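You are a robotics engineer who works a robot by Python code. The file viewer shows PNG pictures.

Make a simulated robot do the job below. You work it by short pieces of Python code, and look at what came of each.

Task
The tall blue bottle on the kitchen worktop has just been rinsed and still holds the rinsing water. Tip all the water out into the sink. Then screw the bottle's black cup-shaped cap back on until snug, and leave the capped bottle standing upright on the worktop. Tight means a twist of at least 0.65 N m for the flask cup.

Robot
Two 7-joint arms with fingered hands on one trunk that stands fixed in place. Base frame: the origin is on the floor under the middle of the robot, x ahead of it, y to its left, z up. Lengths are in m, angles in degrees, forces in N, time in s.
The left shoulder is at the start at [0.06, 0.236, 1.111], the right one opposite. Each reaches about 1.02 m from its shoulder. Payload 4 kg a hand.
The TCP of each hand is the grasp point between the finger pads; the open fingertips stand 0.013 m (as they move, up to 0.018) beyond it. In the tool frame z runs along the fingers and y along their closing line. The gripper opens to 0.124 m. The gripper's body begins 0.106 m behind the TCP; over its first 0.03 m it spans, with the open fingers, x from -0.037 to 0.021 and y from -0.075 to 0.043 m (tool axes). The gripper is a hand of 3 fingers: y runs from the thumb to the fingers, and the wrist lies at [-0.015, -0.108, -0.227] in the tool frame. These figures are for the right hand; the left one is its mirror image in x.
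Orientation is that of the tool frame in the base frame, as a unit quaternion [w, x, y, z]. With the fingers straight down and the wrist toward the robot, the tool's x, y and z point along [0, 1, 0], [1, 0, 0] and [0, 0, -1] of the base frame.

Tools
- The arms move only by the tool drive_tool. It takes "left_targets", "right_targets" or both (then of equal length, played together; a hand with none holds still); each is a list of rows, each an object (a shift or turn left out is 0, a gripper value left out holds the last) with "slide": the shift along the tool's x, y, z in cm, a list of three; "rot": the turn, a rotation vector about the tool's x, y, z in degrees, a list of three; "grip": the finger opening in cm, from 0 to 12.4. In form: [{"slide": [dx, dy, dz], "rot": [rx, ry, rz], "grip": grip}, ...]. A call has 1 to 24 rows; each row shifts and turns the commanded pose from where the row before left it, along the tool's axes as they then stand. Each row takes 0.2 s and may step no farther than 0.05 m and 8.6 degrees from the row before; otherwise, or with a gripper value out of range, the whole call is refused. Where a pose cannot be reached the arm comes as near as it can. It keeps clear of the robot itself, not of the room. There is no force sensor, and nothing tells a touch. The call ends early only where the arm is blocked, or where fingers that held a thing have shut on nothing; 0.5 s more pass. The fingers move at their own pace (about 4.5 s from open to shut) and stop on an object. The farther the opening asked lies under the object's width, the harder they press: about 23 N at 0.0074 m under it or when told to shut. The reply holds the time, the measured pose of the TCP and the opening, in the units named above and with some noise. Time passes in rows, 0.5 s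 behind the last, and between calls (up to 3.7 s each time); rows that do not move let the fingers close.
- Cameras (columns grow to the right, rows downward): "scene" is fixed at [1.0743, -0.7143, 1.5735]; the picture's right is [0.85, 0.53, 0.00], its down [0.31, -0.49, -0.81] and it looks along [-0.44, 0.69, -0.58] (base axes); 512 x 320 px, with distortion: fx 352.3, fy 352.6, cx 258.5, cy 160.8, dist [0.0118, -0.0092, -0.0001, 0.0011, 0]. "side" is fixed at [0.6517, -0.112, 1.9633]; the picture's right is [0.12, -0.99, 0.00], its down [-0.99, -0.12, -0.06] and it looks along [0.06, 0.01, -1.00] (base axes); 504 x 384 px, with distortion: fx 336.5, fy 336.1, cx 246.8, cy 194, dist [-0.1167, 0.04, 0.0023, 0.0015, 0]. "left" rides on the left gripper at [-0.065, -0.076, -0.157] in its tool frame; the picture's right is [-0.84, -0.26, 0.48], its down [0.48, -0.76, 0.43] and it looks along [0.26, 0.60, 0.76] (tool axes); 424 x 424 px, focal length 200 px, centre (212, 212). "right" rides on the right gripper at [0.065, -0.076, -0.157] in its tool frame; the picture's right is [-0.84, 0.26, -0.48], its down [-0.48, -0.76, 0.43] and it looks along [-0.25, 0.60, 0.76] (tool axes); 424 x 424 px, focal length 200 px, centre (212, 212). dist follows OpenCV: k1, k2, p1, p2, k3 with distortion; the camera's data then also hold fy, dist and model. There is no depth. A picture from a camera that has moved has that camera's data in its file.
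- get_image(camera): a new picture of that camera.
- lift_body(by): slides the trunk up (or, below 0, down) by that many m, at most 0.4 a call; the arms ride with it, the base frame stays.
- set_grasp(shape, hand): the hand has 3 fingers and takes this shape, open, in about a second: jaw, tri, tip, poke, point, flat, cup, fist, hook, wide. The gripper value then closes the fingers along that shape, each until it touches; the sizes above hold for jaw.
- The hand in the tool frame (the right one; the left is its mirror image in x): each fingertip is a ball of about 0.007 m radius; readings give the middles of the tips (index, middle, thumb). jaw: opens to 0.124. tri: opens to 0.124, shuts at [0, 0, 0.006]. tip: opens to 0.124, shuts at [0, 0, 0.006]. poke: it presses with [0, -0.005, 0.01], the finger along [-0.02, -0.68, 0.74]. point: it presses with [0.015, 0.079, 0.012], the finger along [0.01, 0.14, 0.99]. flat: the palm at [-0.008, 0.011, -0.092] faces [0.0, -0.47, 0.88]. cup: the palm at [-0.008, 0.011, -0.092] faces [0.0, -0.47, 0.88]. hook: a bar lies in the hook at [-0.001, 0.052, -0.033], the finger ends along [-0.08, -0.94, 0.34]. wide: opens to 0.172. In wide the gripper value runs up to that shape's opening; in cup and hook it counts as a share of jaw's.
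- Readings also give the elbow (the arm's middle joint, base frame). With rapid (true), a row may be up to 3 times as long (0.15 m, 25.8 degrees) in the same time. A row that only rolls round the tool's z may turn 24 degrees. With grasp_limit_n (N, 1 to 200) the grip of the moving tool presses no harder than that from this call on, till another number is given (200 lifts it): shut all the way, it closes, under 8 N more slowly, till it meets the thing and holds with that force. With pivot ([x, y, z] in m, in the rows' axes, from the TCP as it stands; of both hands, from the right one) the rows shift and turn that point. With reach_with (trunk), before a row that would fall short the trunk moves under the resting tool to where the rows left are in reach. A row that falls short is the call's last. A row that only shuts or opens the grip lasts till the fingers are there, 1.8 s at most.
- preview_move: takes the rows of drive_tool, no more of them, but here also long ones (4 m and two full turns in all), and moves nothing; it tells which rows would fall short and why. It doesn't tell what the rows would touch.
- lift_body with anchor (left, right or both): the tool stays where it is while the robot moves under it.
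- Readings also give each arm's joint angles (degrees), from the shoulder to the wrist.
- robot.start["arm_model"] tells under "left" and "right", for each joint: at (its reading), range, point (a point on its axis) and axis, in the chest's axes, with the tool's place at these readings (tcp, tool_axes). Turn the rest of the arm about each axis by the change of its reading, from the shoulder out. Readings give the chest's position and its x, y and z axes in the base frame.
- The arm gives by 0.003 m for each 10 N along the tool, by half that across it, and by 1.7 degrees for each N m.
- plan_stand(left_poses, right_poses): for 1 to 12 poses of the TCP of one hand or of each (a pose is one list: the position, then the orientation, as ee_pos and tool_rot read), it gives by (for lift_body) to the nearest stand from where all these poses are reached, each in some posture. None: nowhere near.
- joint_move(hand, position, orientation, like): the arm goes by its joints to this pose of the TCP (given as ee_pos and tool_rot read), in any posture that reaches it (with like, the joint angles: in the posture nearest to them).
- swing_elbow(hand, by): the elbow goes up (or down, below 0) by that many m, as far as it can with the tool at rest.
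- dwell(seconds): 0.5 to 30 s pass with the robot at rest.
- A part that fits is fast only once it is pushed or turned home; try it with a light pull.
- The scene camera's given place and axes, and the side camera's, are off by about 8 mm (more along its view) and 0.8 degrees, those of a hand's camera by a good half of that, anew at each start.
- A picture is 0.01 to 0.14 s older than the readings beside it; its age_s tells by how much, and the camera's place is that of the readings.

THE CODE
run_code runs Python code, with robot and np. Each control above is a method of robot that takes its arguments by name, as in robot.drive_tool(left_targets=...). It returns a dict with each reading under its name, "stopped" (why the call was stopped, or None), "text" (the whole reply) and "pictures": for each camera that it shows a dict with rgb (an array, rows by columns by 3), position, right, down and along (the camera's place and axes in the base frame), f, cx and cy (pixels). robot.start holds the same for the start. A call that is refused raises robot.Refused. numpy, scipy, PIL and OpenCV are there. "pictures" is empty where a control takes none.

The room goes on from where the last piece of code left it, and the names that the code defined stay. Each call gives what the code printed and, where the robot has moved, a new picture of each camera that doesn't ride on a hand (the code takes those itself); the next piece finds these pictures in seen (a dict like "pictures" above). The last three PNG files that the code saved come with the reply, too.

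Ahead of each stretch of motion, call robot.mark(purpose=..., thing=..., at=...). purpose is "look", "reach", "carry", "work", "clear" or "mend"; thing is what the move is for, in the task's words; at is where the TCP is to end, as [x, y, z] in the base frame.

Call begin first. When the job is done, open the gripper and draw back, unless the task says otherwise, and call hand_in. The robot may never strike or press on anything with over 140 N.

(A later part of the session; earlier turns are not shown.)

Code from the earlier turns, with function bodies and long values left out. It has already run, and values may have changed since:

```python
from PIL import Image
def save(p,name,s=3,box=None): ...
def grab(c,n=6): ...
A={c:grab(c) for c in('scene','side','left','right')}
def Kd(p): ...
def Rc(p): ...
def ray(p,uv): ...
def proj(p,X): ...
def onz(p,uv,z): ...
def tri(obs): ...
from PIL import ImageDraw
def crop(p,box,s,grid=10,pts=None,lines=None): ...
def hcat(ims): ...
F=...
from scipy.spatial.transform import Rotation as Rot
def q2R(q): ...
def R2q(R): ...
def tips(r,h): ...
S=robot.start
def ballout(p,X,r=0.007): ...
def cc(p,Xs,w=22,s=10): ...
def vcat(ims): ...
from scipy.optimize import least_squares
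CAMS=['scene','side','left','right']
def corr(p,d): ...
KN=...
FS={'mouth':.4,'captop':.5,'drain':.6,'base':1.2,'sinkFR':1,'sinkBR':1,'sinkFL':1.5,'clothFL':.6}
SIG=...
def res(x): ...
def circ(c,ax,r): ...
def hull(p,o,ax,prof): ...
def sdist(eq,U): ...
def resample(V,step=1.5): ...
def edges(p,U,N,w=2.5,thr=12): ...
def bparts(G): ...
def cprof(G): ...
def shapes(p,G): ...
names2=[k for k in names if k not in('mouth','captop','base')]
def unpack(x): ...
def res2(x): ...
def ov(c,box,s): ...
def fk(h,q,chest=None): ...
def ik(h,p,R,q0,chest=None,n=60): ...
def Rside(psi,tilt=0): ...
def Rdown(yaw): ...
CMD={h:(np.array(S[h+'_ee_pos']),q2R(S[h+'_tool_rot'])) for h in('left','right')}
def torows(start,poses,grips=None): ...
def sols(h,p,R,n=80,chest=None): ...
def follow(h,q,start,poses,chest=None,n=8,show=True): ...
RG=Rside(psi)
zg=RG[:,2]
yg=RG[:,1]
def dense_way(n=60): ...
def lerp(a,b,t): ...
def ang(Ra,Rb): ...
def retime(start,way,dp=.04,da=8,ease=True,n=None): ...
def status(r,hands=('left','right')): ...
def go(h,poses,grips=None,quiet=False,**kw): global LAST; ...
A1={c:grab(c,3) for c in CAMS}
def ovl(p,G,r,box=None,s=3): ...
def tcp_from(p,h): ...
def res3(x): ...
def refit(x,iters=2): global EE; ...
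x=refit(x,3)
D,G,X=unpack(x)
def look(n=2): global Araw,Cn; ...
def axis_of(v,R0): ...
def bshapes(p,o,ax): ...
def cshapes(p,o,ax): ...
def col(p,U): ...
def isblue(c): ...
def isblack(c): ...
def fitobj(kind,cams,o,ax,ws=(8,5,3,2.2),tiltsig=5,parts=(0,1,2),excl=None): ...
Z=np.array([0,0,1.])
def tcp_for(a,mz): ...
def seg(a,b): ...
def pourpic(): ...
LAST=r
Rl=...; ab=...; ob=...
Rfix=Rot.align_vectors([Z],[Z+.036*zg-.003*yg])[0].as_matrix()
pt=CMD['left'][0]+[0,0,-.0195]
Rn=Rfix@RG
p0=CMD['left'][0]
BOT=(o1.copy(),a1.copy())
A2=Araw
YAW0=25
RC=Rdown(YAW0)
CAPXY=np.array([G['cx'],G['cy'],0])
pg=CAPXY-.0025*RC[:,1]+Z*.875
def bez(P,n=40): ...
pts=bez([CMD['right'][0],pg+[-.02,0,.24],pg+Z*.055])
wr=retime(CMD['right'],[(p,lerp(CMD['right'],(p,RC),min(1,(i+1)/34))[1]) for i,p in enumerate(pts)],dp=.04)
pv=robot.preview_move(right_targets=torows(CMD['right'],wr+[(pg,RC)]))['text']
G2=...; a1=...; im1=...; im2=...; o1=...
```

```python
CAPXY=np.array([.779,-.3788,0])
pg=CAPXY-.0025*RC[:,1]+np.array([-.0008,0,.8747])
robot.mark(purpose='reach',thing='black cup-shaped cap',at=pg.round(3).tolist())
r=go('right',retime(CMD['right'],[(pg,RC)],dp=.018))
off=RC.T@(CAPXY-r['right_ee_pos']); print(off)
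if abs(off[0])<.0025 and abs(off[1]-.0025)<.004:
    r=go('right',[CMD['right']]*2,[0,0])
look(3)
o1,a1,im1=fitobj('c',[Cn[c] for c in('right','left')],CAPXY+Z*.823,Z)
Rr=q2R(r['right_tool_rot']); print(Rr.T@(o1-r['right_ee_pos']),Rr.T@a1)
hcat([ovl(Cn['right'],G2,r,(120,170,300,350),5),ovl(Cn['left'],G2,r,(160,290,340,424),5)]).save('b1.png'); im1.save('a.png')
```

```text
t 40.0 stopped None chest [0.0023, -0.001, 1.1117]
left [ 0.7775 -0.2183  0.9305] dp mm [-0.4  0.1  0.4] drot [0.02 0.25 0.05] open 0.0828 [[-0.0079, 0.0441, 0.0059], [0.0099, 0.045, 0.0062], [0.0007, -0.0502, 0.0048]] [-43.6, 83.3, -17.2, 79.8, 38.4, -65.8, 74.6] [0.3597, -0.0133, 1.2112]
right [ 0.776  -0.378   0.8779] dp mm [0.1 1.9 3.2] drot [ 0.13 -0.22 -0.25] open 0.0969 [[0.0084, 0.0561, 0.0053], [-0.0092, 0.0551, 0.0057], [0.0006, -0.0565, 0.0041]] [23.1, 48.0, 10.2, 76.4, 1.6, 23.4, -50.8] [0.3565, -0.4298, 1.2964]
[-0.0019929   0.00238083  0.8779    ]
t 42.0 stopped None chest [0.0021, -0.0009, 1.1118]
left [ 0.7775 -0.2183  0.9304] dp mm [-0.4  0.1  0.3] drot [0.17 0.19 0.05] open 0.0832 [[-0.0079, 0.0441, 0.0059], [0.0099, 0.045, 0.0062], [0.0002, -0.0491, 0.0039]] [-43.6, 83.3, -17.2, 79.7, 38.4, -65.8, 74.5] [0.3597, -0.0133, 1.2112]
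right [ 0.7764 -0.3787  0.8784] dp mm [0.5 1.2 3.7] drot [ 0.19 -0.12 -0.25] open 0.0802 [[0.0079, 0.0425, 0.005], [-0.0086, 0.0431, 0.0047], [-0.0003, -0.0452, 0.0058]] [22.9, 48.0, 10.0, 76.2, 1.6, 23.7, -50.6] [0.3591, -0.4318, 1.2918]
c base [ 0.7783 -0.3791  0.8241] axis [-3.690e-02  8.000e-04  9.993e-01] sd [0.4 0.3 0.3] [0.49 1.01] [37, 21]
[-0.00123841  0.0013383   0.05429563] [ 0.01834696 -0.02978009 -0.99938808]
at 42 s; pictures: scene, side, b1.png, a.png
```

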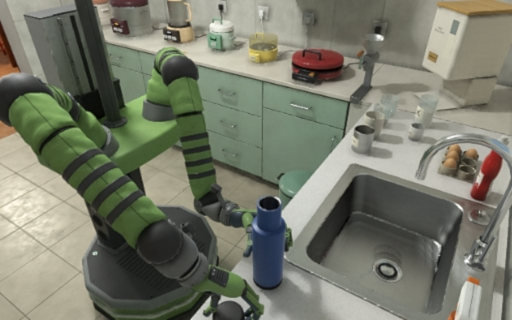

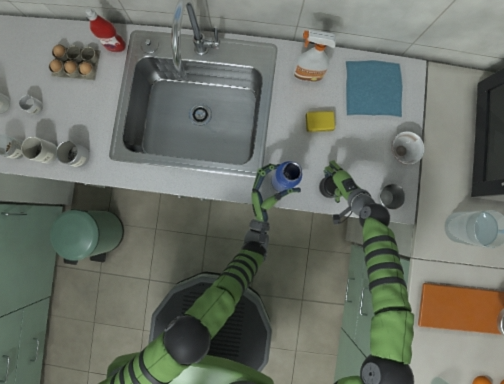

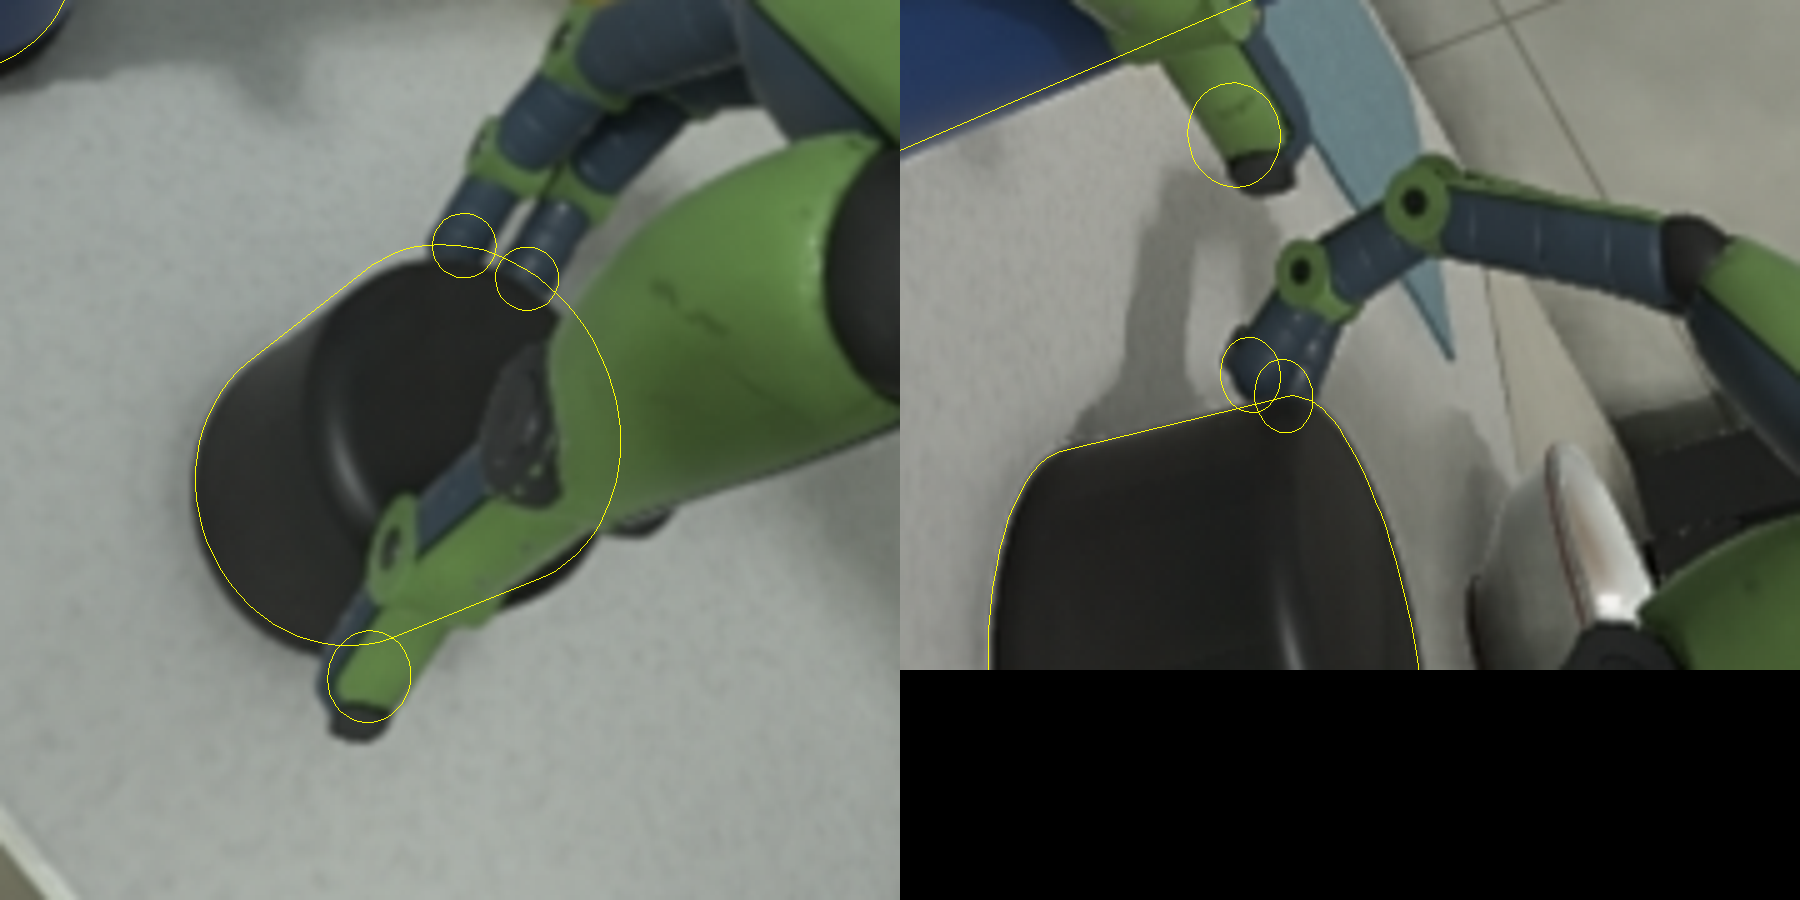

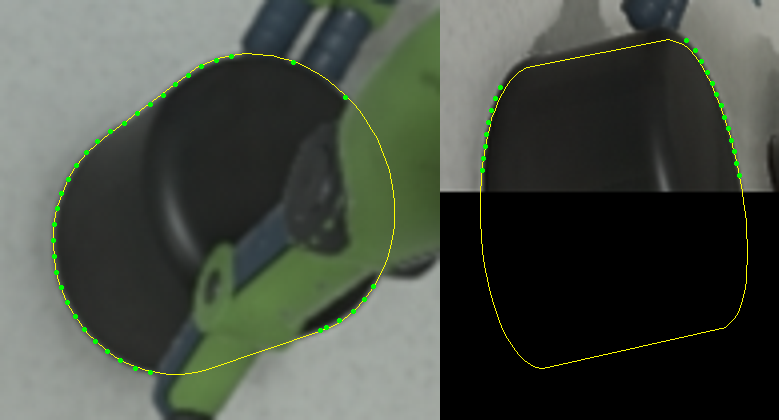

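```python
A3=Araw; S3=r
def cprof(G):
    e=G.get('re',.003); return [(0,G['r0']-.0005),(.001,G['r0'])]+[(G['ch']-e+e*np.sin(a),G['r1']-e+e*np.cos(a)) for a in np.linspace(0,np.pi/2,5)]
Dold,Gold,Xold=unpack(x)
G=dict(Gold,re=.004,b2x=.7803,b2y=-.2143); gk=list(G)
VIEWS=[(c,A[c],0,(0,1,2,3)) for c in CAMS]+[('left',A1['left'],0,(0,1,3)),('left',A3['left'],1,(0,1,3)),('right',A3['right'],1,(0,3)),('scene',A3['scene'],1,(0,1,2)),('side',A3['side'],1,(2,)),('right',A2['right'],1,(0,1,2,3))]
NV=[j for j,v in enumerate(VIEWS) if v[0] in('left','right')]
nb=24+len(gk)+3*len(names2)
x=np.r_[x[:24],[G[k] for k in gk],Xold.ravel(),np.zeros(6*len(NV))]
def unpack(x): return dict(zip(CAMS,x[:24].reshape(4,6))),dict(zip(gk,x[24:24+len(gk)])),x[24+len(gk):nb].reshape(-1,3)
def vcam(x,j):
    c,p=VIEWS[j][:2]; d=x[6*CAMS.index(c):][:6]
    return corr(p,d+(x[nb+6*NV.index(j):][:6] if j in NV else 0))
def vG(G,j): return dict(G,bx=G['b2x'],by=G['b2y']) if VIEWS[j][2] else G
def nomcam(h):
    p=dict(A[h]); R=q2R(S[h+'_tool_rot']); p['position']=S[h+'_ee_pos']+R@np.array([.065*(1 if h=='right' else -1),-.076,-.157]); return p
NOM={'scene':A['scene'],'side':A['side'],'left':nomcam('left'),'right':nomcam('right')}
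cache={}
def res4(x):
    D,G,X=unpack(x); C={c:vcam(x,i) for i,c in enumerate(CAMS)}; CN={c:corr(NOM[c],D[c]) for c in CAMS}
    r=[D[c]/SIG[c] for c in CAMS]+[x[nb:]/np.tile([.0006]*3+[np.radians(.1)]*3,len(NV))]
    for c,P,uv,s in KN: r.append((proj(CN[c],P)[0]-uv)/s)
    for k,P in zip(names2,X):
        for c,uv in F[k].items(): r.append((proj(C[c],P)[0]-uv)/FS[k])
        if k!='drain': r.append([(P[2]-G['z0']-.001)/.0015])
    for j,Ec in enumerate(EE):
        p=vcam(x,j); key=(j,p['position'].tobytes(),p['along'].tobytes(),p['right'].tobytes(),x[24:24+len(gk)].tobytes())
        if key not in cache:
            e=np.concatenate([sdist(eq,U) for (V,eq),U in zip(shapes(p,vG(G,j)),Ec) if len(U)]); cache[key]=np.sign(e)*np.sqrt(np.log1p((e/.5)**2))*.6
        r.append(cache[key])
    return np.concatenate(r)
for it,wn in enumerate((6,4,2.5)):
    D,G,X=unpack(x); EE=[]; cache.clear()
    for j,(c,p,st,parts) in enumerate(VIEWS):
        sh=shapes(vcam(x,j),vG(G,j)); Ec=[]; above=p['position'][2]>1.1
        for i,(V,eq) in enumerate(sh):
            U,N=resample(V,1.5 if above else 3); m=np.ones(len(U),bool)
            if i<2: m=(sdist(sh[1-i][1],U)>1)&((sdist(sh[2][1],U)>3.5)|(not above))
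            if i not in parts: m[:]=False
            if not above:
                ci,co=col(p,U-wn*N),col(p,U+wn*N); m&=(isblack(ci) if i==3 else (isblue(ci)|isblack(ci)))&(co.sum(1)>ci.sum(1)+30)&(co[:,1]<1.35*co[:,2])
            Ec.append(edges(p,U[m],N[m],w=1.5 if i==2 else (2.2 if above else wn),thr=8))
        EE.append(Ec)
    s2=least_squares(res4,x,x_scale=.01,max_nfev=8); x=s2.x
D,G,X=unpack(x); sd=np.sqrt(np.diag(np.linalg.inv(s2.jac.T@s2.jac)))
print({k:(float(round(G[k],4)),float(round(s,4))) for k,s in zip(gk,sd[24:])})
for c in CAMS: print(c,(D[c][:3]*1e3).round(1),np.degrees(D[c][3:]).round(2))
print((x[nb:].reshape(-1,6)*([1e3]*3+[57.3]*3)).round(2))
def ovj(j,box,s): return crop(VIEWS[j][1],box,s,grid=0,pts=np.vstack(EE[j]),lines=[np.vstack([V,V[:1]]) for V,_ in shapes(vcam(x,j),vG(G,j))])
hcat([ovj(6,(0,0,270,330),3),ovj(5,(80,120,424,424),3)]).save('a.png')
print(Rr.T@(np.array([G['cx'],G['cy'],G['z0']])-r['right_ee_pos']))
```

```text
{'bx': (0.7872, 0.0008), 'by': (-0.2156, 0.0005), 'z0': (0.8209, 0.0009), 'H': (0.2533, 0.0006), 'R': (0.0375, 0.0001), 'rn': (0.0269, 0.0001), 'hs': (0.189, 0.0006), 'ri': (0.0215, 0.0002), 'cx': (0.7802, 0.0009), 'cy': (-0.3794, 0.0006), 'ch': (0.0659, 0.0006), 'r0': (0.0366, 0.0003), 'r1': (0.0337, 0.0003), 're': (0.0081, 0.0015), 'b2x': (0.7809, 0.0008), 'b2y': (-0.2157, 0.0005)}
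scene [-2.5 -7.5  2.5] [ 0.86 -0.14 -0.28]
side [ 1.2 -0.9  3. ] [-0.2  -0.06 -0.11]
left [2.1 2.7 3.4] [-0.14  0.05  0.1 ]
right [-0.6 -0.6 -9. ] [-0.19  0.39 -0.15]
[[ 0.38  0.05 -0.23  0.03  0.05  0.  ]
 [-0.22 -0.04 -0.31  0.02 -0.01 -0.01]
 [ 0.08  0.6   0.32 -0.02 -0.    0.02]
 [-0.04 -0.05 -0.12 -0.08 -0.   -0.02]
 [-0.13 -0.51  0.31  0.05 -0.    0.04]
 [-0.02  0.11 -0.18 -0.03  0.01 -0.04]]
[-0.00240704  0.00297541  0.05747073]
at 42 s; pictures: a.png
```

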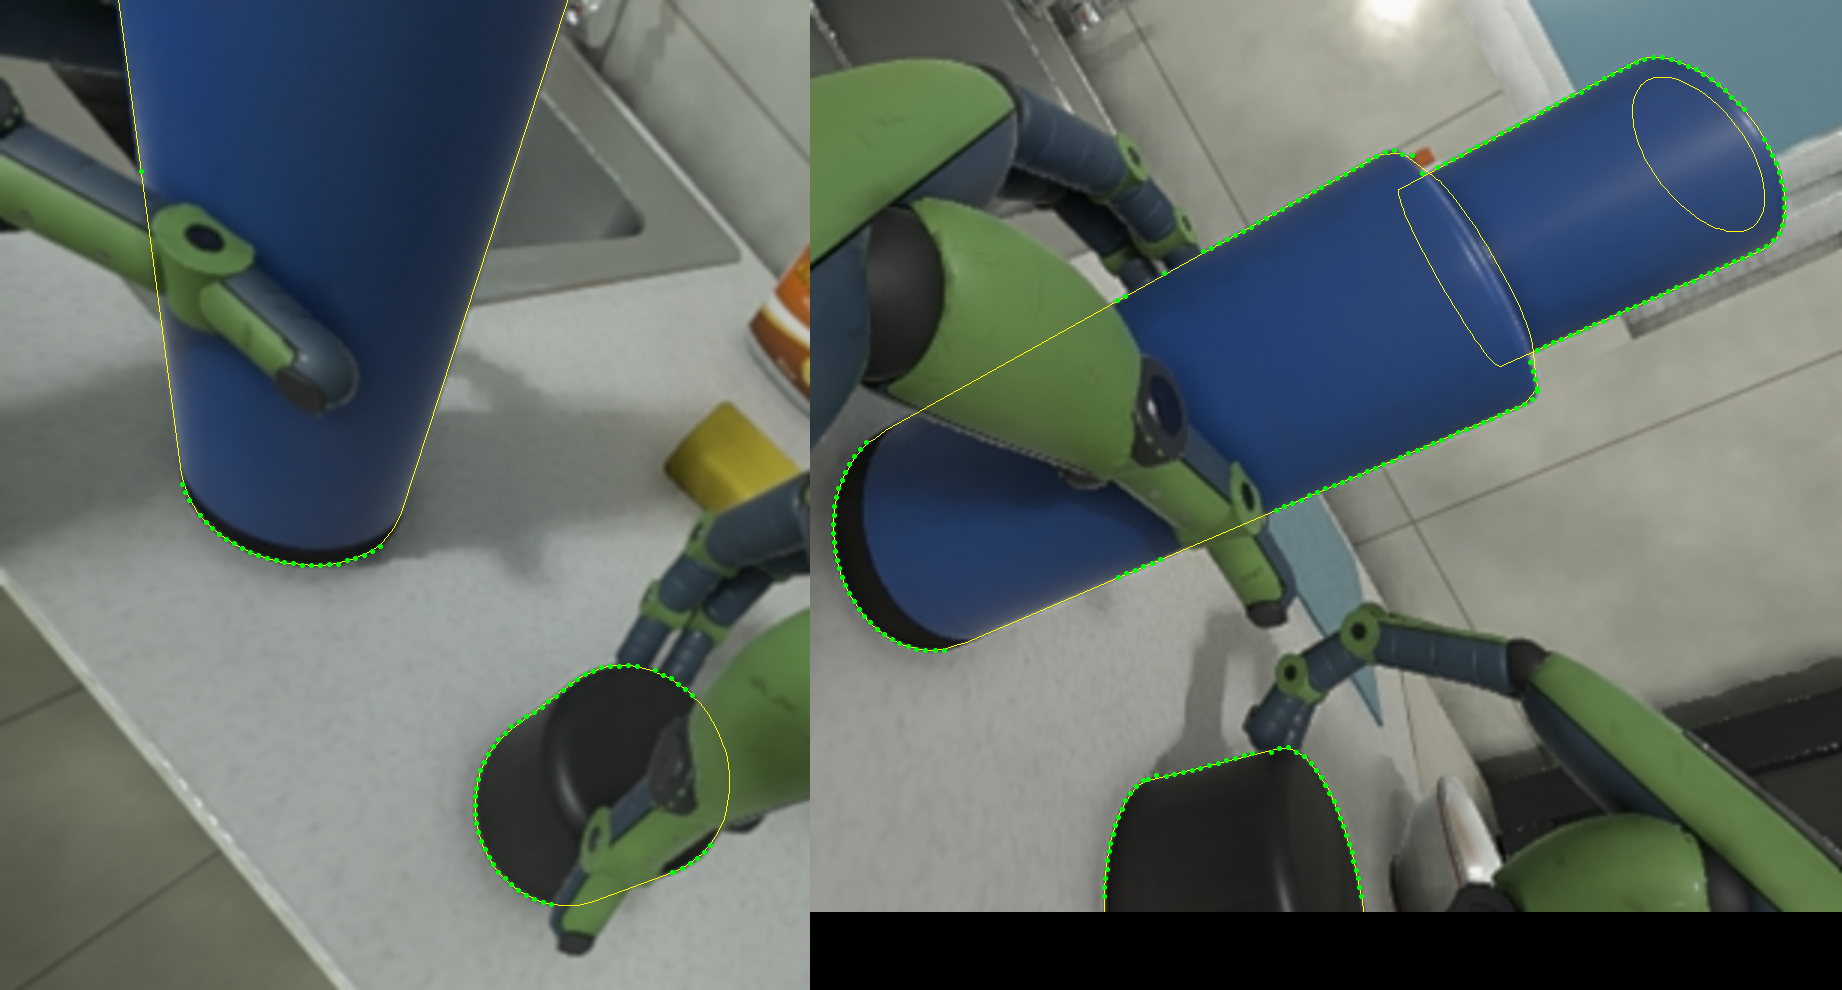

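```python
OC_T=np.array([-.002,.0028,.0573]); BXY=np.array([G['b2x'],G['b2y'],0]); TOP=G['z0']+G['H']
YAW1=68; R1=Rdown(YAW1)
ph=BXY+Z*(TOP+.012)-R1@OC_T-[.0005,0,.001]
p0=CMD['right'][0]
pts=bez([p0,p0+[0,0,.2],np.r_[p0[:2],1.19],np.r_[ph[0],ph[1]-.02,1.185],ph],60)
wr=retime(CMD['right'],[(p,Rdown(YAW0+(YAW1-YAW0)*np.clip((i-3)/56,0,1))) for i,p in enumerate(pts)],dp=.03)
for p,R in wr: c=p+R@OC_T; print(c.round(3),round(np.linalg.norm(c[:2]-BXY[:2]),3))
ex=[(BXY+Z*1.022-Rdown(a)@OC_T,Rdown(a)) for a in(80,40,0,-40,-80,-100)]
pv=robot.preview_move(right_targets=torows(CMD['right'],wr+ex))['text']; print(len(wr),pv)
Q=follow('right',np.array(LAST['right_joint angles']),CMD['right'],wr[::2]+wr[-1:]+ex,n=3)
```

```text
[ 0.779 -0.38   0.832] 0.165
[ 0.779 -0.38   0.861] 0.165
[ 0.779 -0.38   0.89 ] 0.164
[ 0.779 -0.379  0.919] 0.163
[ 0.779 -0.377  0.947] 0.161
[ 0.779 -0.374  0.976] 0.158
[ 0.779 -0.369  1.005] 0.153
[ 0.78  -0.361  1.032] 0.145
[ 0.78  -0.349  1.059] 0.133
[ 0.78  -0.332  1.082] 0.116
[ 0.78  -0.308  1.099] 0.093
[ 0.78  -0.281  1.108] 0.065
[ 0.78  -0.252  1.107] 0.036
[ 0.78  -0.225  1.096] 0.009
[ 0.78  -0.216  1.085] 0.0
15 every row is in reach
right fingertips at the last pose, as now bent (base frame): [[0.783, -0.256, 1.077], [0.766, -0.254, 1.077], [0.79, -0.169, 1.076]]
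   [ 0.776 -0.38   0.889] [ 23.  48.  10.  75.   2.  25. -50.] 0.0 [ 0.36 -0.43  1.3 ] [ 0.68 -0.44  1.12]
   [ 0.776 -0.379  0.947] [ 21.  44.  10.  74.   1.  31. -49.] 0.0 [ 0.34 -0.42  1.32] [ 0.69 -0.44  1.17]
   [ 0.776 -0.377  1.005] [ 20.  41.  11.  70.   1.  39. -50.] 0.0 [ 0.33 -0.42  1.34] [ 0.69 -0.44  1.23]
   [ 0.776 -0.369  1.062] [ 19.  39.  12.  64.   1.  48. -52.] 0.0 [ 0.33 -0.41  1.35] [ 0.7  -0.44  1.29]
   [ 0.776 -0.349  1.116] [ 16.  40.  14.  57.   0.  58. -54.] 0.0 [ 0.33 -0.4   1.35] [ 0.71 -0.43  1.34]
   [ 0.777 -0.309  1.157] [ 13.  42.  16.  50.  -1.  67. -56.] 0.0 [ 0.35 -0.38  1.35] [ 0.72 -0.4   1.38]
   [ 0.777 -0.253  1.165] [  9.  45.  18.  45.  -1.  72. -60.] 0.0 [ 0.36 -0.35  1.34] [ 0.73 -0.35  1.39]
   [ 0.777 -0.218  1.143] [  7.  48.  20.  44.  -2.  75. -66.] 0.0 [ 0.38 -0.34  1.32] [ 0.75 -0.32  1.37]
   [ 0.777 -0.218  1.143] [  7.  48.  20.  44.  -2.  75. -66.] 0.0 [ 0.38 -0.34  1.32] [ 0.75 -0.32  1.37]
   [ 0.778 -0.218  1.079] [  9.  54.  22.  42.  -2.  79. -78.] 0.0 [ 0.4  -0.34  1.29] [ 0.77 -0.33  1.31]
   [ 0.777 -0.216  1.079] [  5.  39.  10.  70.  -3.  44. -42.] 0.0 [ 0.34 -0.35  1.37] [ 0.7  -0.3   1.31]
   [ 0.778 -0.214  1.079] [-21.  37. -22.  80. -15.  30.  11.] 0.0 [ 0.32 -0.26  1.42] [ 0.67 -0.23  1.31]
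   [ 0.78  -0.212  1.079] [-39.  50. -49.  74. -16.  44.  55.] 0.0 [ 0.33 -0.15  1.4 ] [ 0.69 -0.15  1.31]
   [ 0.782 -0.213  1.079] [-36.  64. -57.  52.  -8.  76.  84.] 0.0 [ 0.38 -0.11  1.32] [ 0.75 -0.11  1.31]
   [ 0.783 -0.213  1.079] [-27.  72. -59.  29.  -2.  99.  98.] 0.0 [ 0.42 -0.14  1.26] [ 0.79 -0.1   1.31]
at 42 s; pictures: scene, side
```

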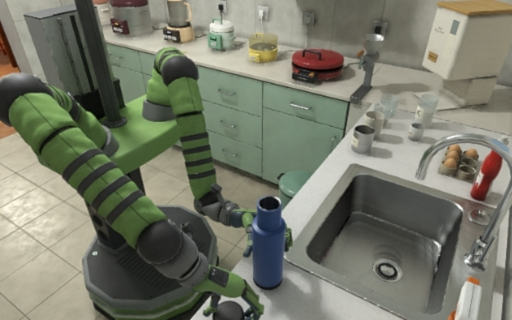

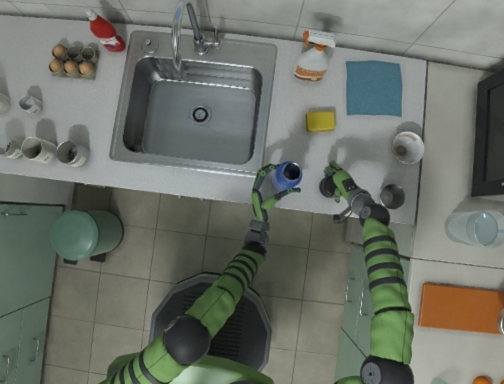

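```python
robot.mark(purpose='carry',thing='black cup-shaped cap',at=ph.round(3).tolist())
r=go('right',wr); look(3)
Rr=q2R(r['right_tool_rot'])
oc,ac,im1=fitobj('c',[Cn[c] for c in('right','left','scene')],r['right_ee_pos']+Rr@OC_T,Z)
print(Rr.T@(oc-r['right_ee_pos']),Rr.T@ac)
notcap=lambda p,U: sdist(cshapes(p,oc,ac)[0][1],U)>3
ob,ab,im2=fitobj('b',[Cn[c] for c in('right','left','scene')],BXY+Z*G['z0'],Z,parts=(0,1),excl=notcap); print('mouth',ob+ab*G['H'])
vcat([im1,im2]).save('a.png')
hcat([crop(Cn['right'],(60,150,300,400),3,0),crop(Cn['left'],(240,40,424,290),3,0),crop(Cn['scene'],(220,120,320,300),4,0)]).save('b1.png')
```

```text
t 45.7 stopped None chest [0.0025, -0.0006, 1.1117]
left [ 0.7776 -0.2182  0.9304] dp mm [-0.3  0.2  0.3] drot [0.17 0.19 0.05] open 0.0832 [[-0.0079, 0.0441, 0.0059], [0.0099, 0.045, 0.0062], [0.0002, -0.0491, 0.0039]] [-43.7, 83.3, -17.2, 79.7, 38.4, -65.9, 74.5] [0.3597, -0.0133, 1.2112]
right [ 0.7756 -0.2197  1.1437] dp mm [-1.9 -2.2  1.1] drot [0.13 0.09 0.21] open 0.0737 [[0.0075, 0.0409, 0.005], [-0.0091, 0.0424, 0.0045], [-0.0001, -0.0459, 0.0053]] [7.4, 47.3, 20.5, 45.4, -1.6, 74.6, -65.4] [0.3777, -0.3425, 1.3314]
c base [ 0.7787 -0.2169  1.0853] axis [ 0.0216 -0.0155  0.9996] sd [0.3 0.2 0.3] [0.45 0.73] [29, 20, 42]
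[-0.00197485  0.00370713  0.05838858] [-0.02352486 -0.00480259 -0.99971172]
b base [ 0.7808 -0.2151  0.8209] axis [-2.0e-04 -1.7e-03  1.0e+00] sd [0.8 0.5 0.3] [0.14 0.26] [24, 89, 47]
mouth [ 0.78069825 -0.21549476  1.07423633]
at 46 s; pictures: scene, side, a.png, b1.png
```

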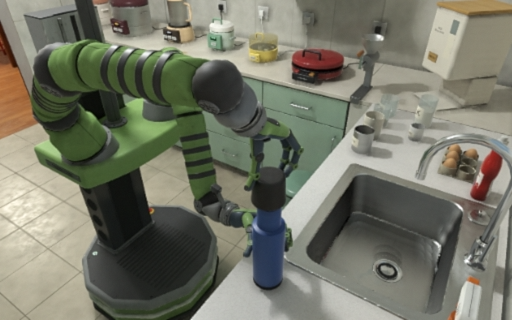

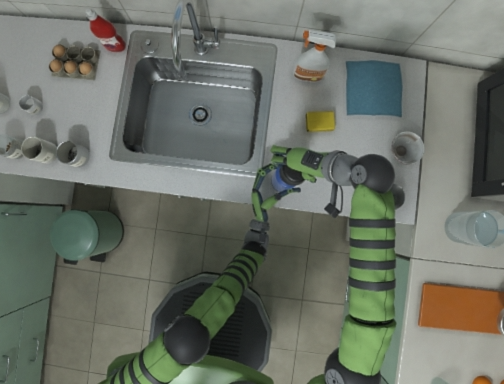

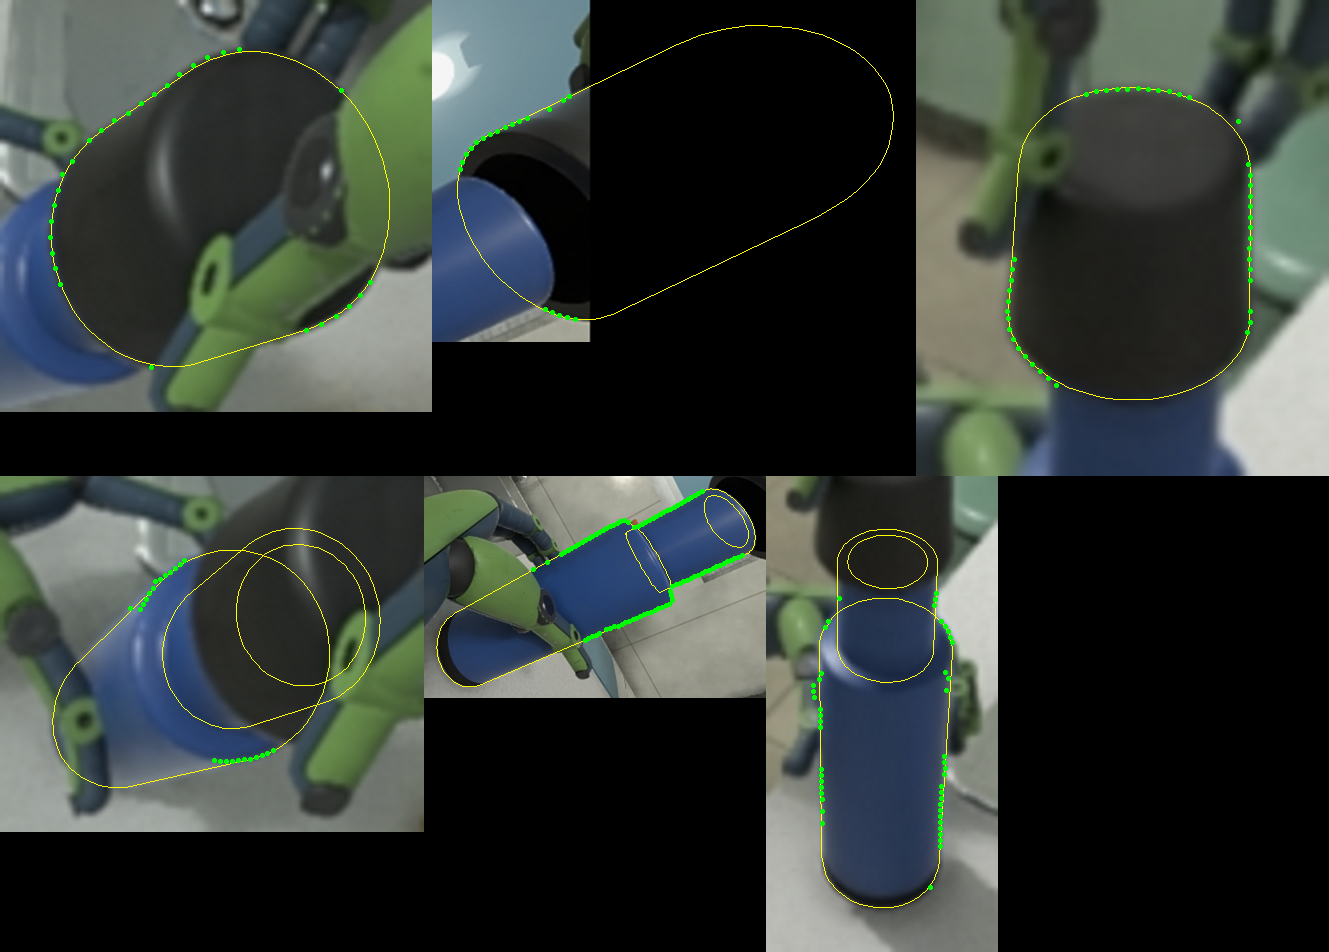

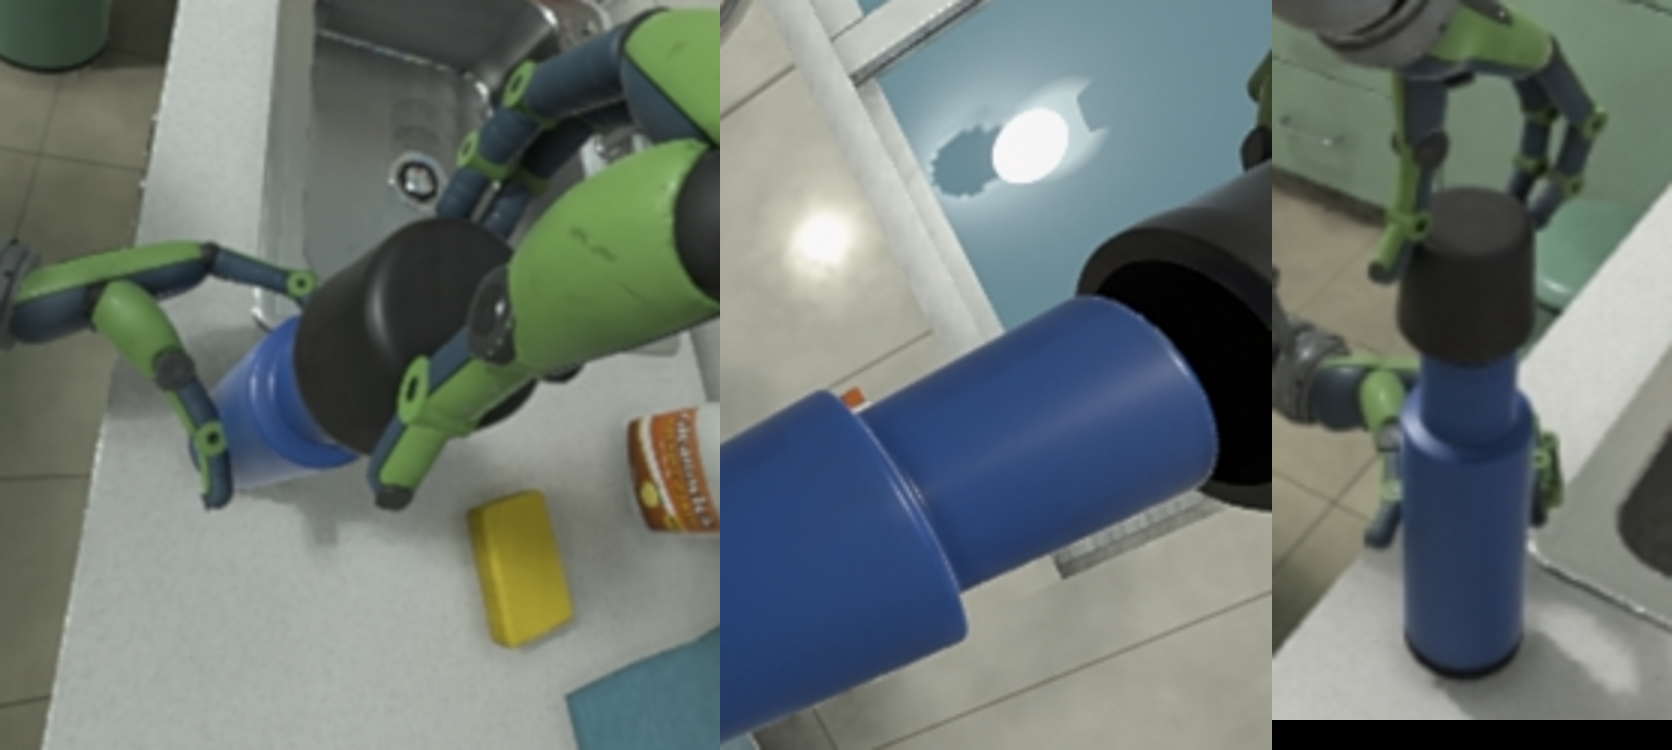

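```python
OC_T=np.array([-.002,.0034,.058]); AC_T=np.array([-.016,-.003,-1]); AC_T/=np.linalg.norm(AC_T)
RT=Rot.align_vectors([[0,0,-1]],[AC_T])[0].as_matrix()
BXY=np.array([.7808,-.2155,0]); BIAS=np.array([0,-.0005,.0015])
def cappose(z,yaw):
    R=Rdown(yaw)@RT; return (BXY+Z*z-R@OC_T-BIAS,R)
zs=[1.081,1.074,1.066,1.056,1.046,1.037,1.031,1.027]
w=[cappose(z,y) for z,y in zip(zs,np.linspace(69,78,len(zs)))]
robot.mark(purpose='carry',thing='black cup-shaped cap',at=cappose(1.02,78)[0].round(3).tolist())
r=go('right',w)
def meas(zc,n=3,name='a.png'):
    global oc,ac,ob,ab
    look(n); r=LAST; Rr=q2R(r['right_tool_rot'])
    oc,ac,im1=fitobj('c',[Cn[c] for c in('right','left','scene')],BXY+Z*zc,Z)
    print('cap in tool',(Rr.T@(oc-r['right_ee_pos'])).round(4),(Rr.T@ac).round(4))
    ob,ab,im2=fitobj('b',[Cn[c] for c in('left','scene')],BXY+Z*G['z0'],Z,parts=(0,),excl=notcap,ws=(5,3,2.2))
    vcat([im1,hcat([crop(Cn['left'],(230,90,424,280),4,0),im2])]).save(name); HIST.append((r,Araw))
HIST=[]
meas(1.027)
```

```text
t 47.7 stopped None chest [0.0026, -0.0006, 1.1117]
left [ 0.7776 -0.2183  0.9304] dp mm [-0.3  0.1  0.3] drot [0.17 0.19 0.05] open 0.0832 [[-0.0079, 0.0441, 0.0059], [0.0099, 0.045, 0.0062], [0.0002, -0.0491, 0.0039]] [-43.7, 83.3, -17.2, 79.7, 38.4, -65.9, 74.5] [0.3597, -0.0133, 1.2112]
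right [ 0.7772 -0.2163  1.085 ] dp mm [-0.1  1.2  1.5] drot [ 0.04 -0.03 -0.29] open 0.0737 [[0.0075, 0.0409, 0.005], [-0.0091, 0.0424, 0.0045], [0.0007, -0.047, 0.0051]] [9.8, 51.2, 22.4, 47.1, -1.9, 74.6, -76.1] [0.391, -0.3512, 1.3061]
c base [ 0.7811 -0.2151  1.0267] axis [-0.0088 -0.0016  1.    ] sd [0.4 0.3 0.2] [0.41 0.63] [22, 57, 28]
cap in tool [-0.0026  0.0021  0.0584] [-0.0081 -0.0057 -1.    ]
b base [ 0.7807 -0.2148  0.8208] axis [ 0.0015 -0.0041  1.    ] sd [1.  0.8 0.3] [0.31 0.41] [49, 36]
at 48 s; pictures: scene, side, a.png
```

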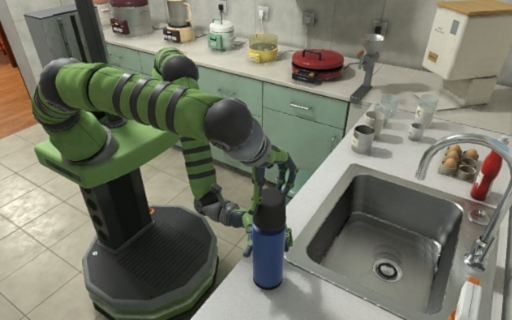

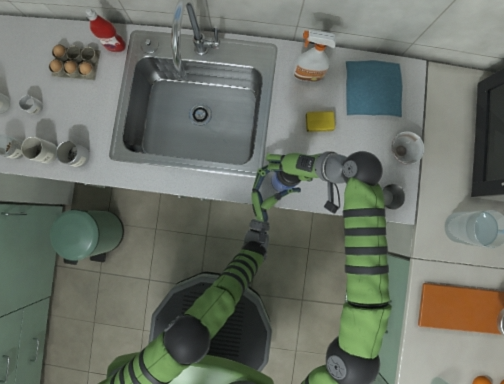

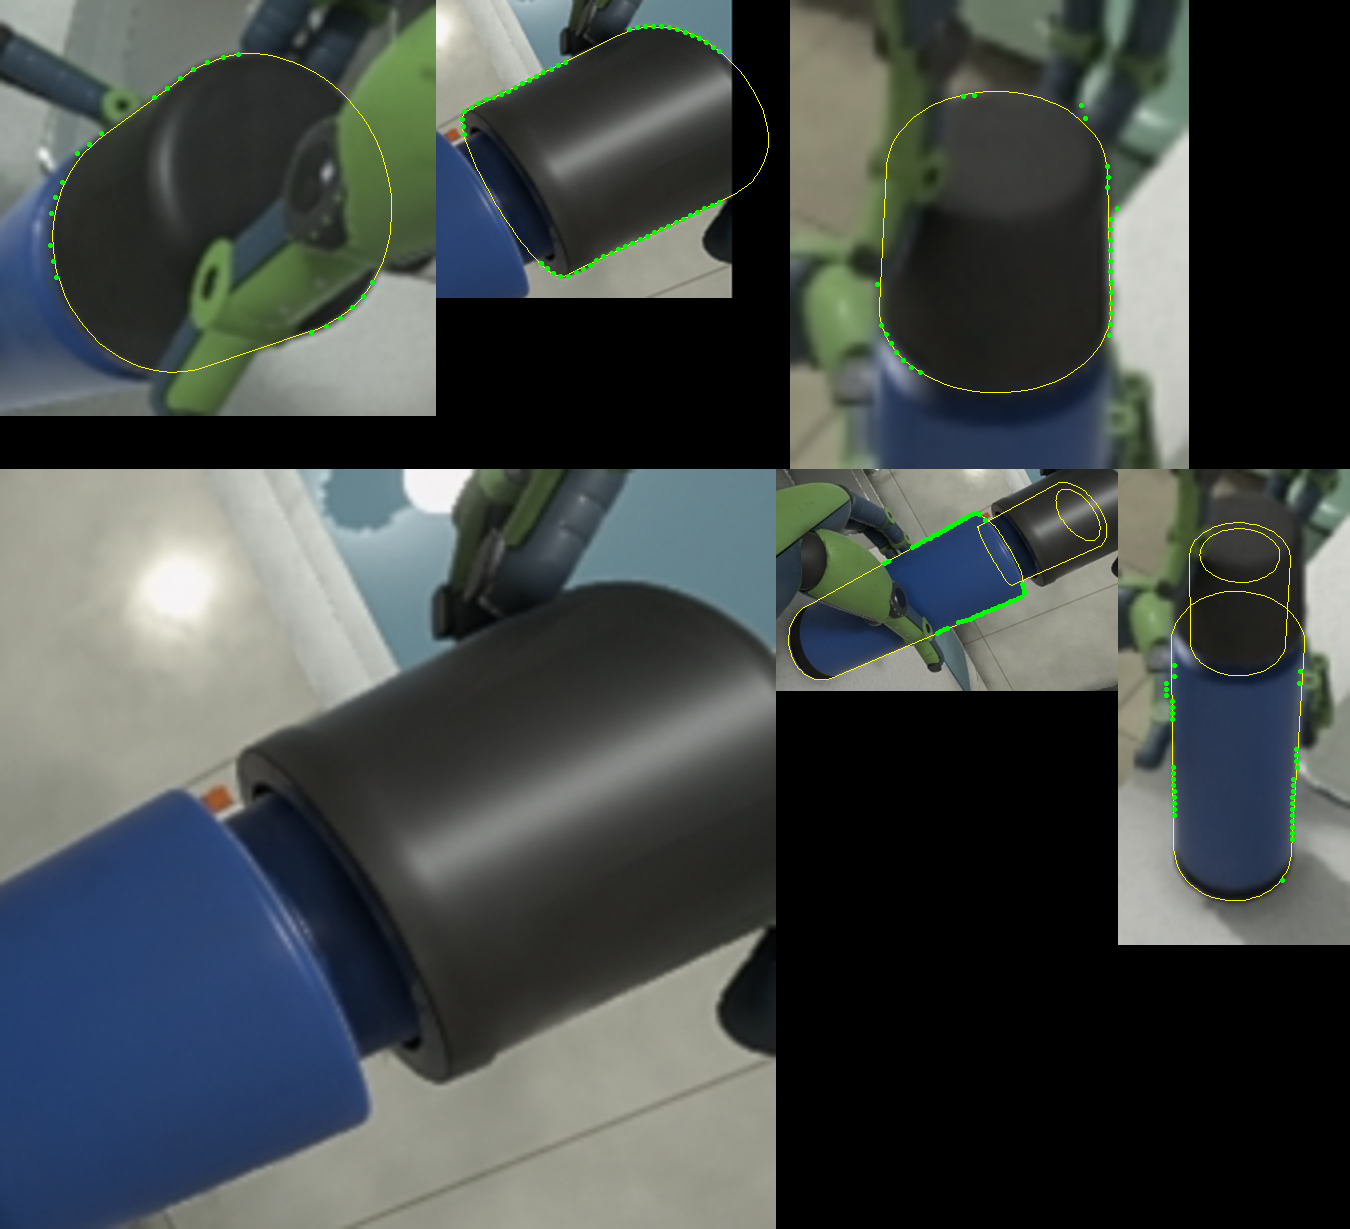

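```python
LC=vcam(x,5)
def gap(rgb):
    p=dict(LC,rgb=rgb); v=LC['position']-BXY; a0=np.arctan2(v[1],v[0]); out=[]
    for da in(-45,-25,0,25,45):
        u=np.array([np.cos(a0+np.radians(da)),np.sin(a0+np.radians(da)),0]); zz=np.arange(1.0,1.045,.0001)
        out.append(col(p,proj(p,BXY+.0365*u+np.outer(zz,Z))))
    return np.array(out)
def unwrap(rgb):
    p=dict(LC,rgb=rgb); v=LC['position']-BXY; v[2]=0; v/=np.linalg.norm(v); t=np.cross(Z,v)
    ss,zz=np.meshgrid(np.arange(-.05,.05,.0002),np.arange(1.06,.99,-.0002)); P=BXY+.0075*v+ss.reshape(-1,1)*t+zz.reshape(-1,1)*Z
    im=Image.fromarray(col(p,proj(p,P)).reshape(*ss.shape,3).astype(np.uint8)); d=ImageDraw.Draw(im)
    for k in range(1000,1041,2):
        y=(1.06-k/1000)/.0002
        for x0 in(30,455): d.line([(x0,y),(x0+(20 if k%10==0 else 10),y)],fill='red')
        if k%10==0:d.text((2,y-5),str(k),fill='red')
    return im
AC_T=np.array([-.012,-.004,-1]); AC_T/=np.linalg.norm(AC_T); RT=Rot.align_vectors([[0,0,-1]],[AC_T])[0].as_matrix(); OC_T=np.array([-.0023,.0028,.058])
r=go('right',[cappose(z,78) for z in(1.024,1.0215,1.0195)])
meas(1.02); hcat([unwrap(h[1]['left']['rgb']) for h in HIST[-3:]]).save('b1.png')
```

```text
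t 48.4 stopped None chest [0.0023, -0.0006, 1.1118]
left [ 0.7776 -0.218   0.9305] dp mm [-0.3  0.4  0.4] drot [0.17 0.19 0.05] open 0.0834 [[-0.008, 0.0451, 0.0062], [0.0099, 0.045, 0.0062], [0.0002, -0.0491, 0.0039]] [-43.6, 83.3, -17.2, 79.7, 38.4, -65.8, 74.5] [0.3597, -0.0133, 1.2112]
right [ 0.7756 -0.2152  1.0819] dp mm [-1.7  1.7  5.9] drot [-0.07 -0.25 -0.29] open 0.0736 [[0.0075, 0.0409, 0.005], [-0.0091, 0.0424, 0.0045], [0.0007, -0.047, 0.0051]] [10.0, 51.0, 22.4, 48.0, -1.9, 73.8, -76.2] [0.3877, -0.3508, 1.306]
c base [ 0.7801 -0.2145  1.023 ] axis [-0.0129  0.0047  0.9999] sd [0.4 0.3 0.2] [0.39 0.61] [24, 58, 28]
cap in tool [-0.0033  0.0018  0.059 ] [-0.0029 -0.0024 -1.    ]
b base [ 0.7812 -0.2148  0.821 ] axis [-1.8e-03 -6.0e-04  1.0e+00] sd [1.  0.9 0.4] [0.33 0.39] [48, 42]
at 48 s; pictures: scene, side, a.png, b1.png
```

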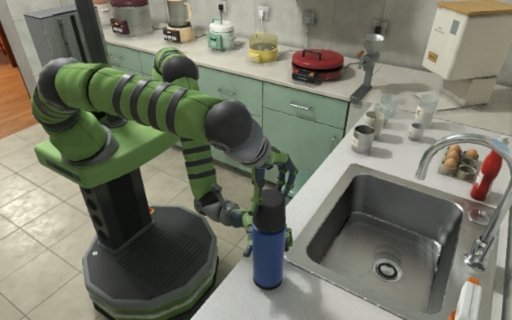

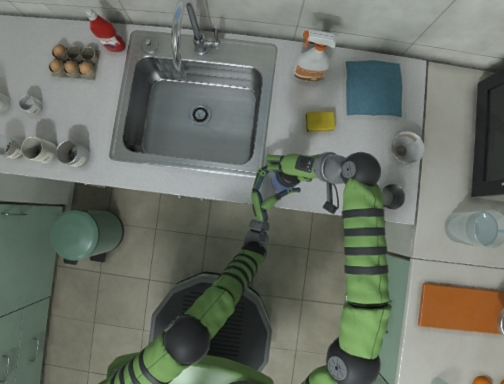

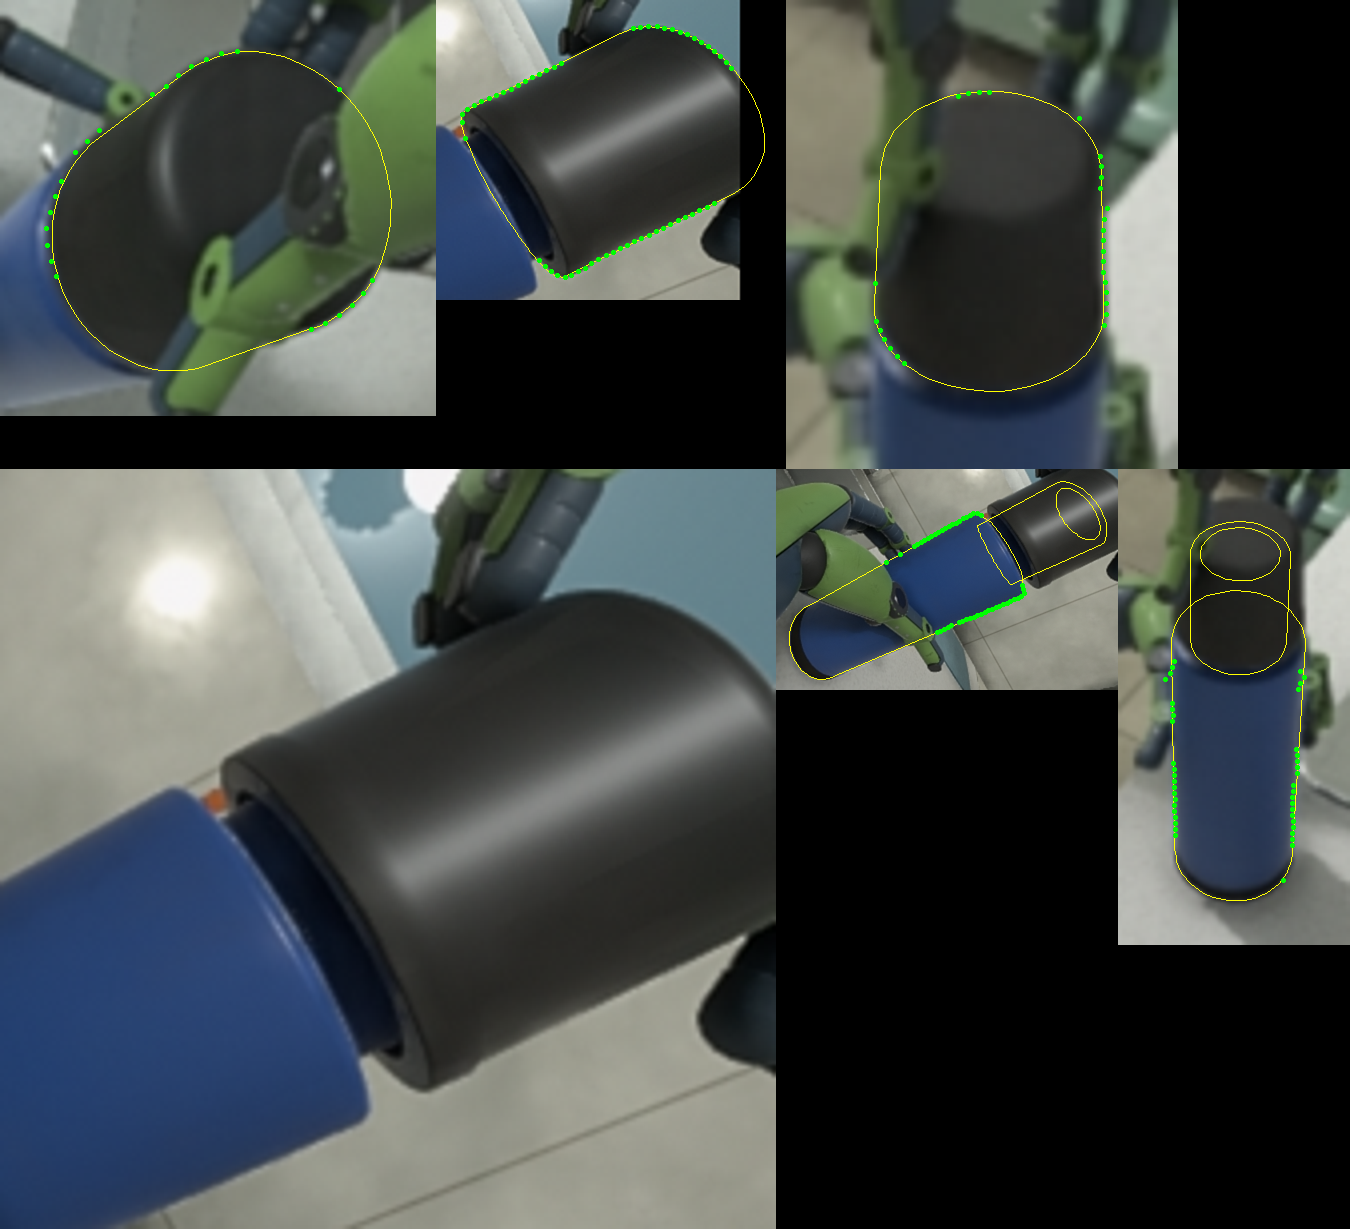

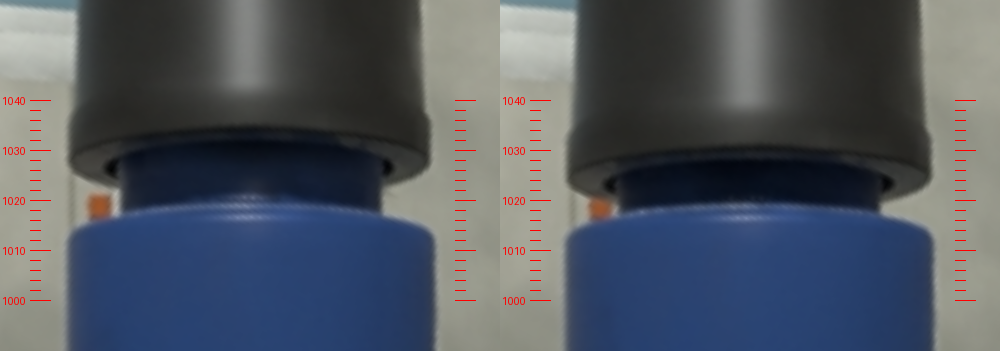

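```python
print(r['text'][:300])
r=robot.dwell(seconds=.5); LAST=r; status(r)
meas(1.022); hcat([unwrap(h[1]['left']['rgb']) for h in HIST[-3:]]).save('b1.png')
hcat([crop(h[1]['right'],(140,190,270,330),4,10) for h in HIST[-3:]]).save('a.png')
```

```text
time: 48.4
left_ee_pos: [0.7776, -0.218, 0.9305]
left_tool_rot: [0.67, 0.248, 0.65, -0.258]
left_opening: 0.0834
left_shape: jaw
left_fingertips: [[-0.008, 0.0451, 0.0062], [0.0099, 0.045, 0.0062], [0.0002, -0.0491, 0.0039]]
left_joint angles: [-43.6, 83.3, -17.2, 79.7, 38.4, -65.8, 74.5]
left_elbow
t 48.9 stopped None chest [0.0022, -0.0006, 1.1118]
left [ 0.7778 -0.2182  0.9304] dp mm [-0.1  0.2  0.3] drot [0.17 0.19 0.05] open 0.0834 [[-0.008, 0.0451, 0.0062], [0.0099, 0.045, 0.0062], [0.0002, -0.0491, 0.0039]] [-43.6, 83.4, -17.2, 79.6, 38.4, -65.8, 74.5] [0.3597, -0.0133, 1.2112]
right [ 0.7773 -0.2166  1.0824] dp mm [-0.   0.3  6.4] drot [ 0.03 -0.38 -0.29] open 0.0736 [[0.0075, 0.0409, 0.005], [-0.0091, 0.0424, 0.0045], [0.0007, -0.047, 0.0051]] [10.1, 51.1, 22.4, 47.8, -1.9, 73.8, -76.3] [0.3877, -0.3508, 1.306]
c base [ 0.7807 -0.2152  1.023 ] axis [-0.0158  0.0069  0.9999] sd [0.4 0.2 0.2] [0.36 0.63] [23, 59, 29]
cap in tool [-0.002   0.0022  0.0594] [-0.0014  0.0013 -1.    ]
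b base [ 0.7813 -0.215   0.8209] axis [-0.0012 -0.0016  1.    ] sd [0.9 0.9 0.4] [0.32 0.38] [48, 43]
at 49 s; pictures: scene, side, b1.png, a.png
```

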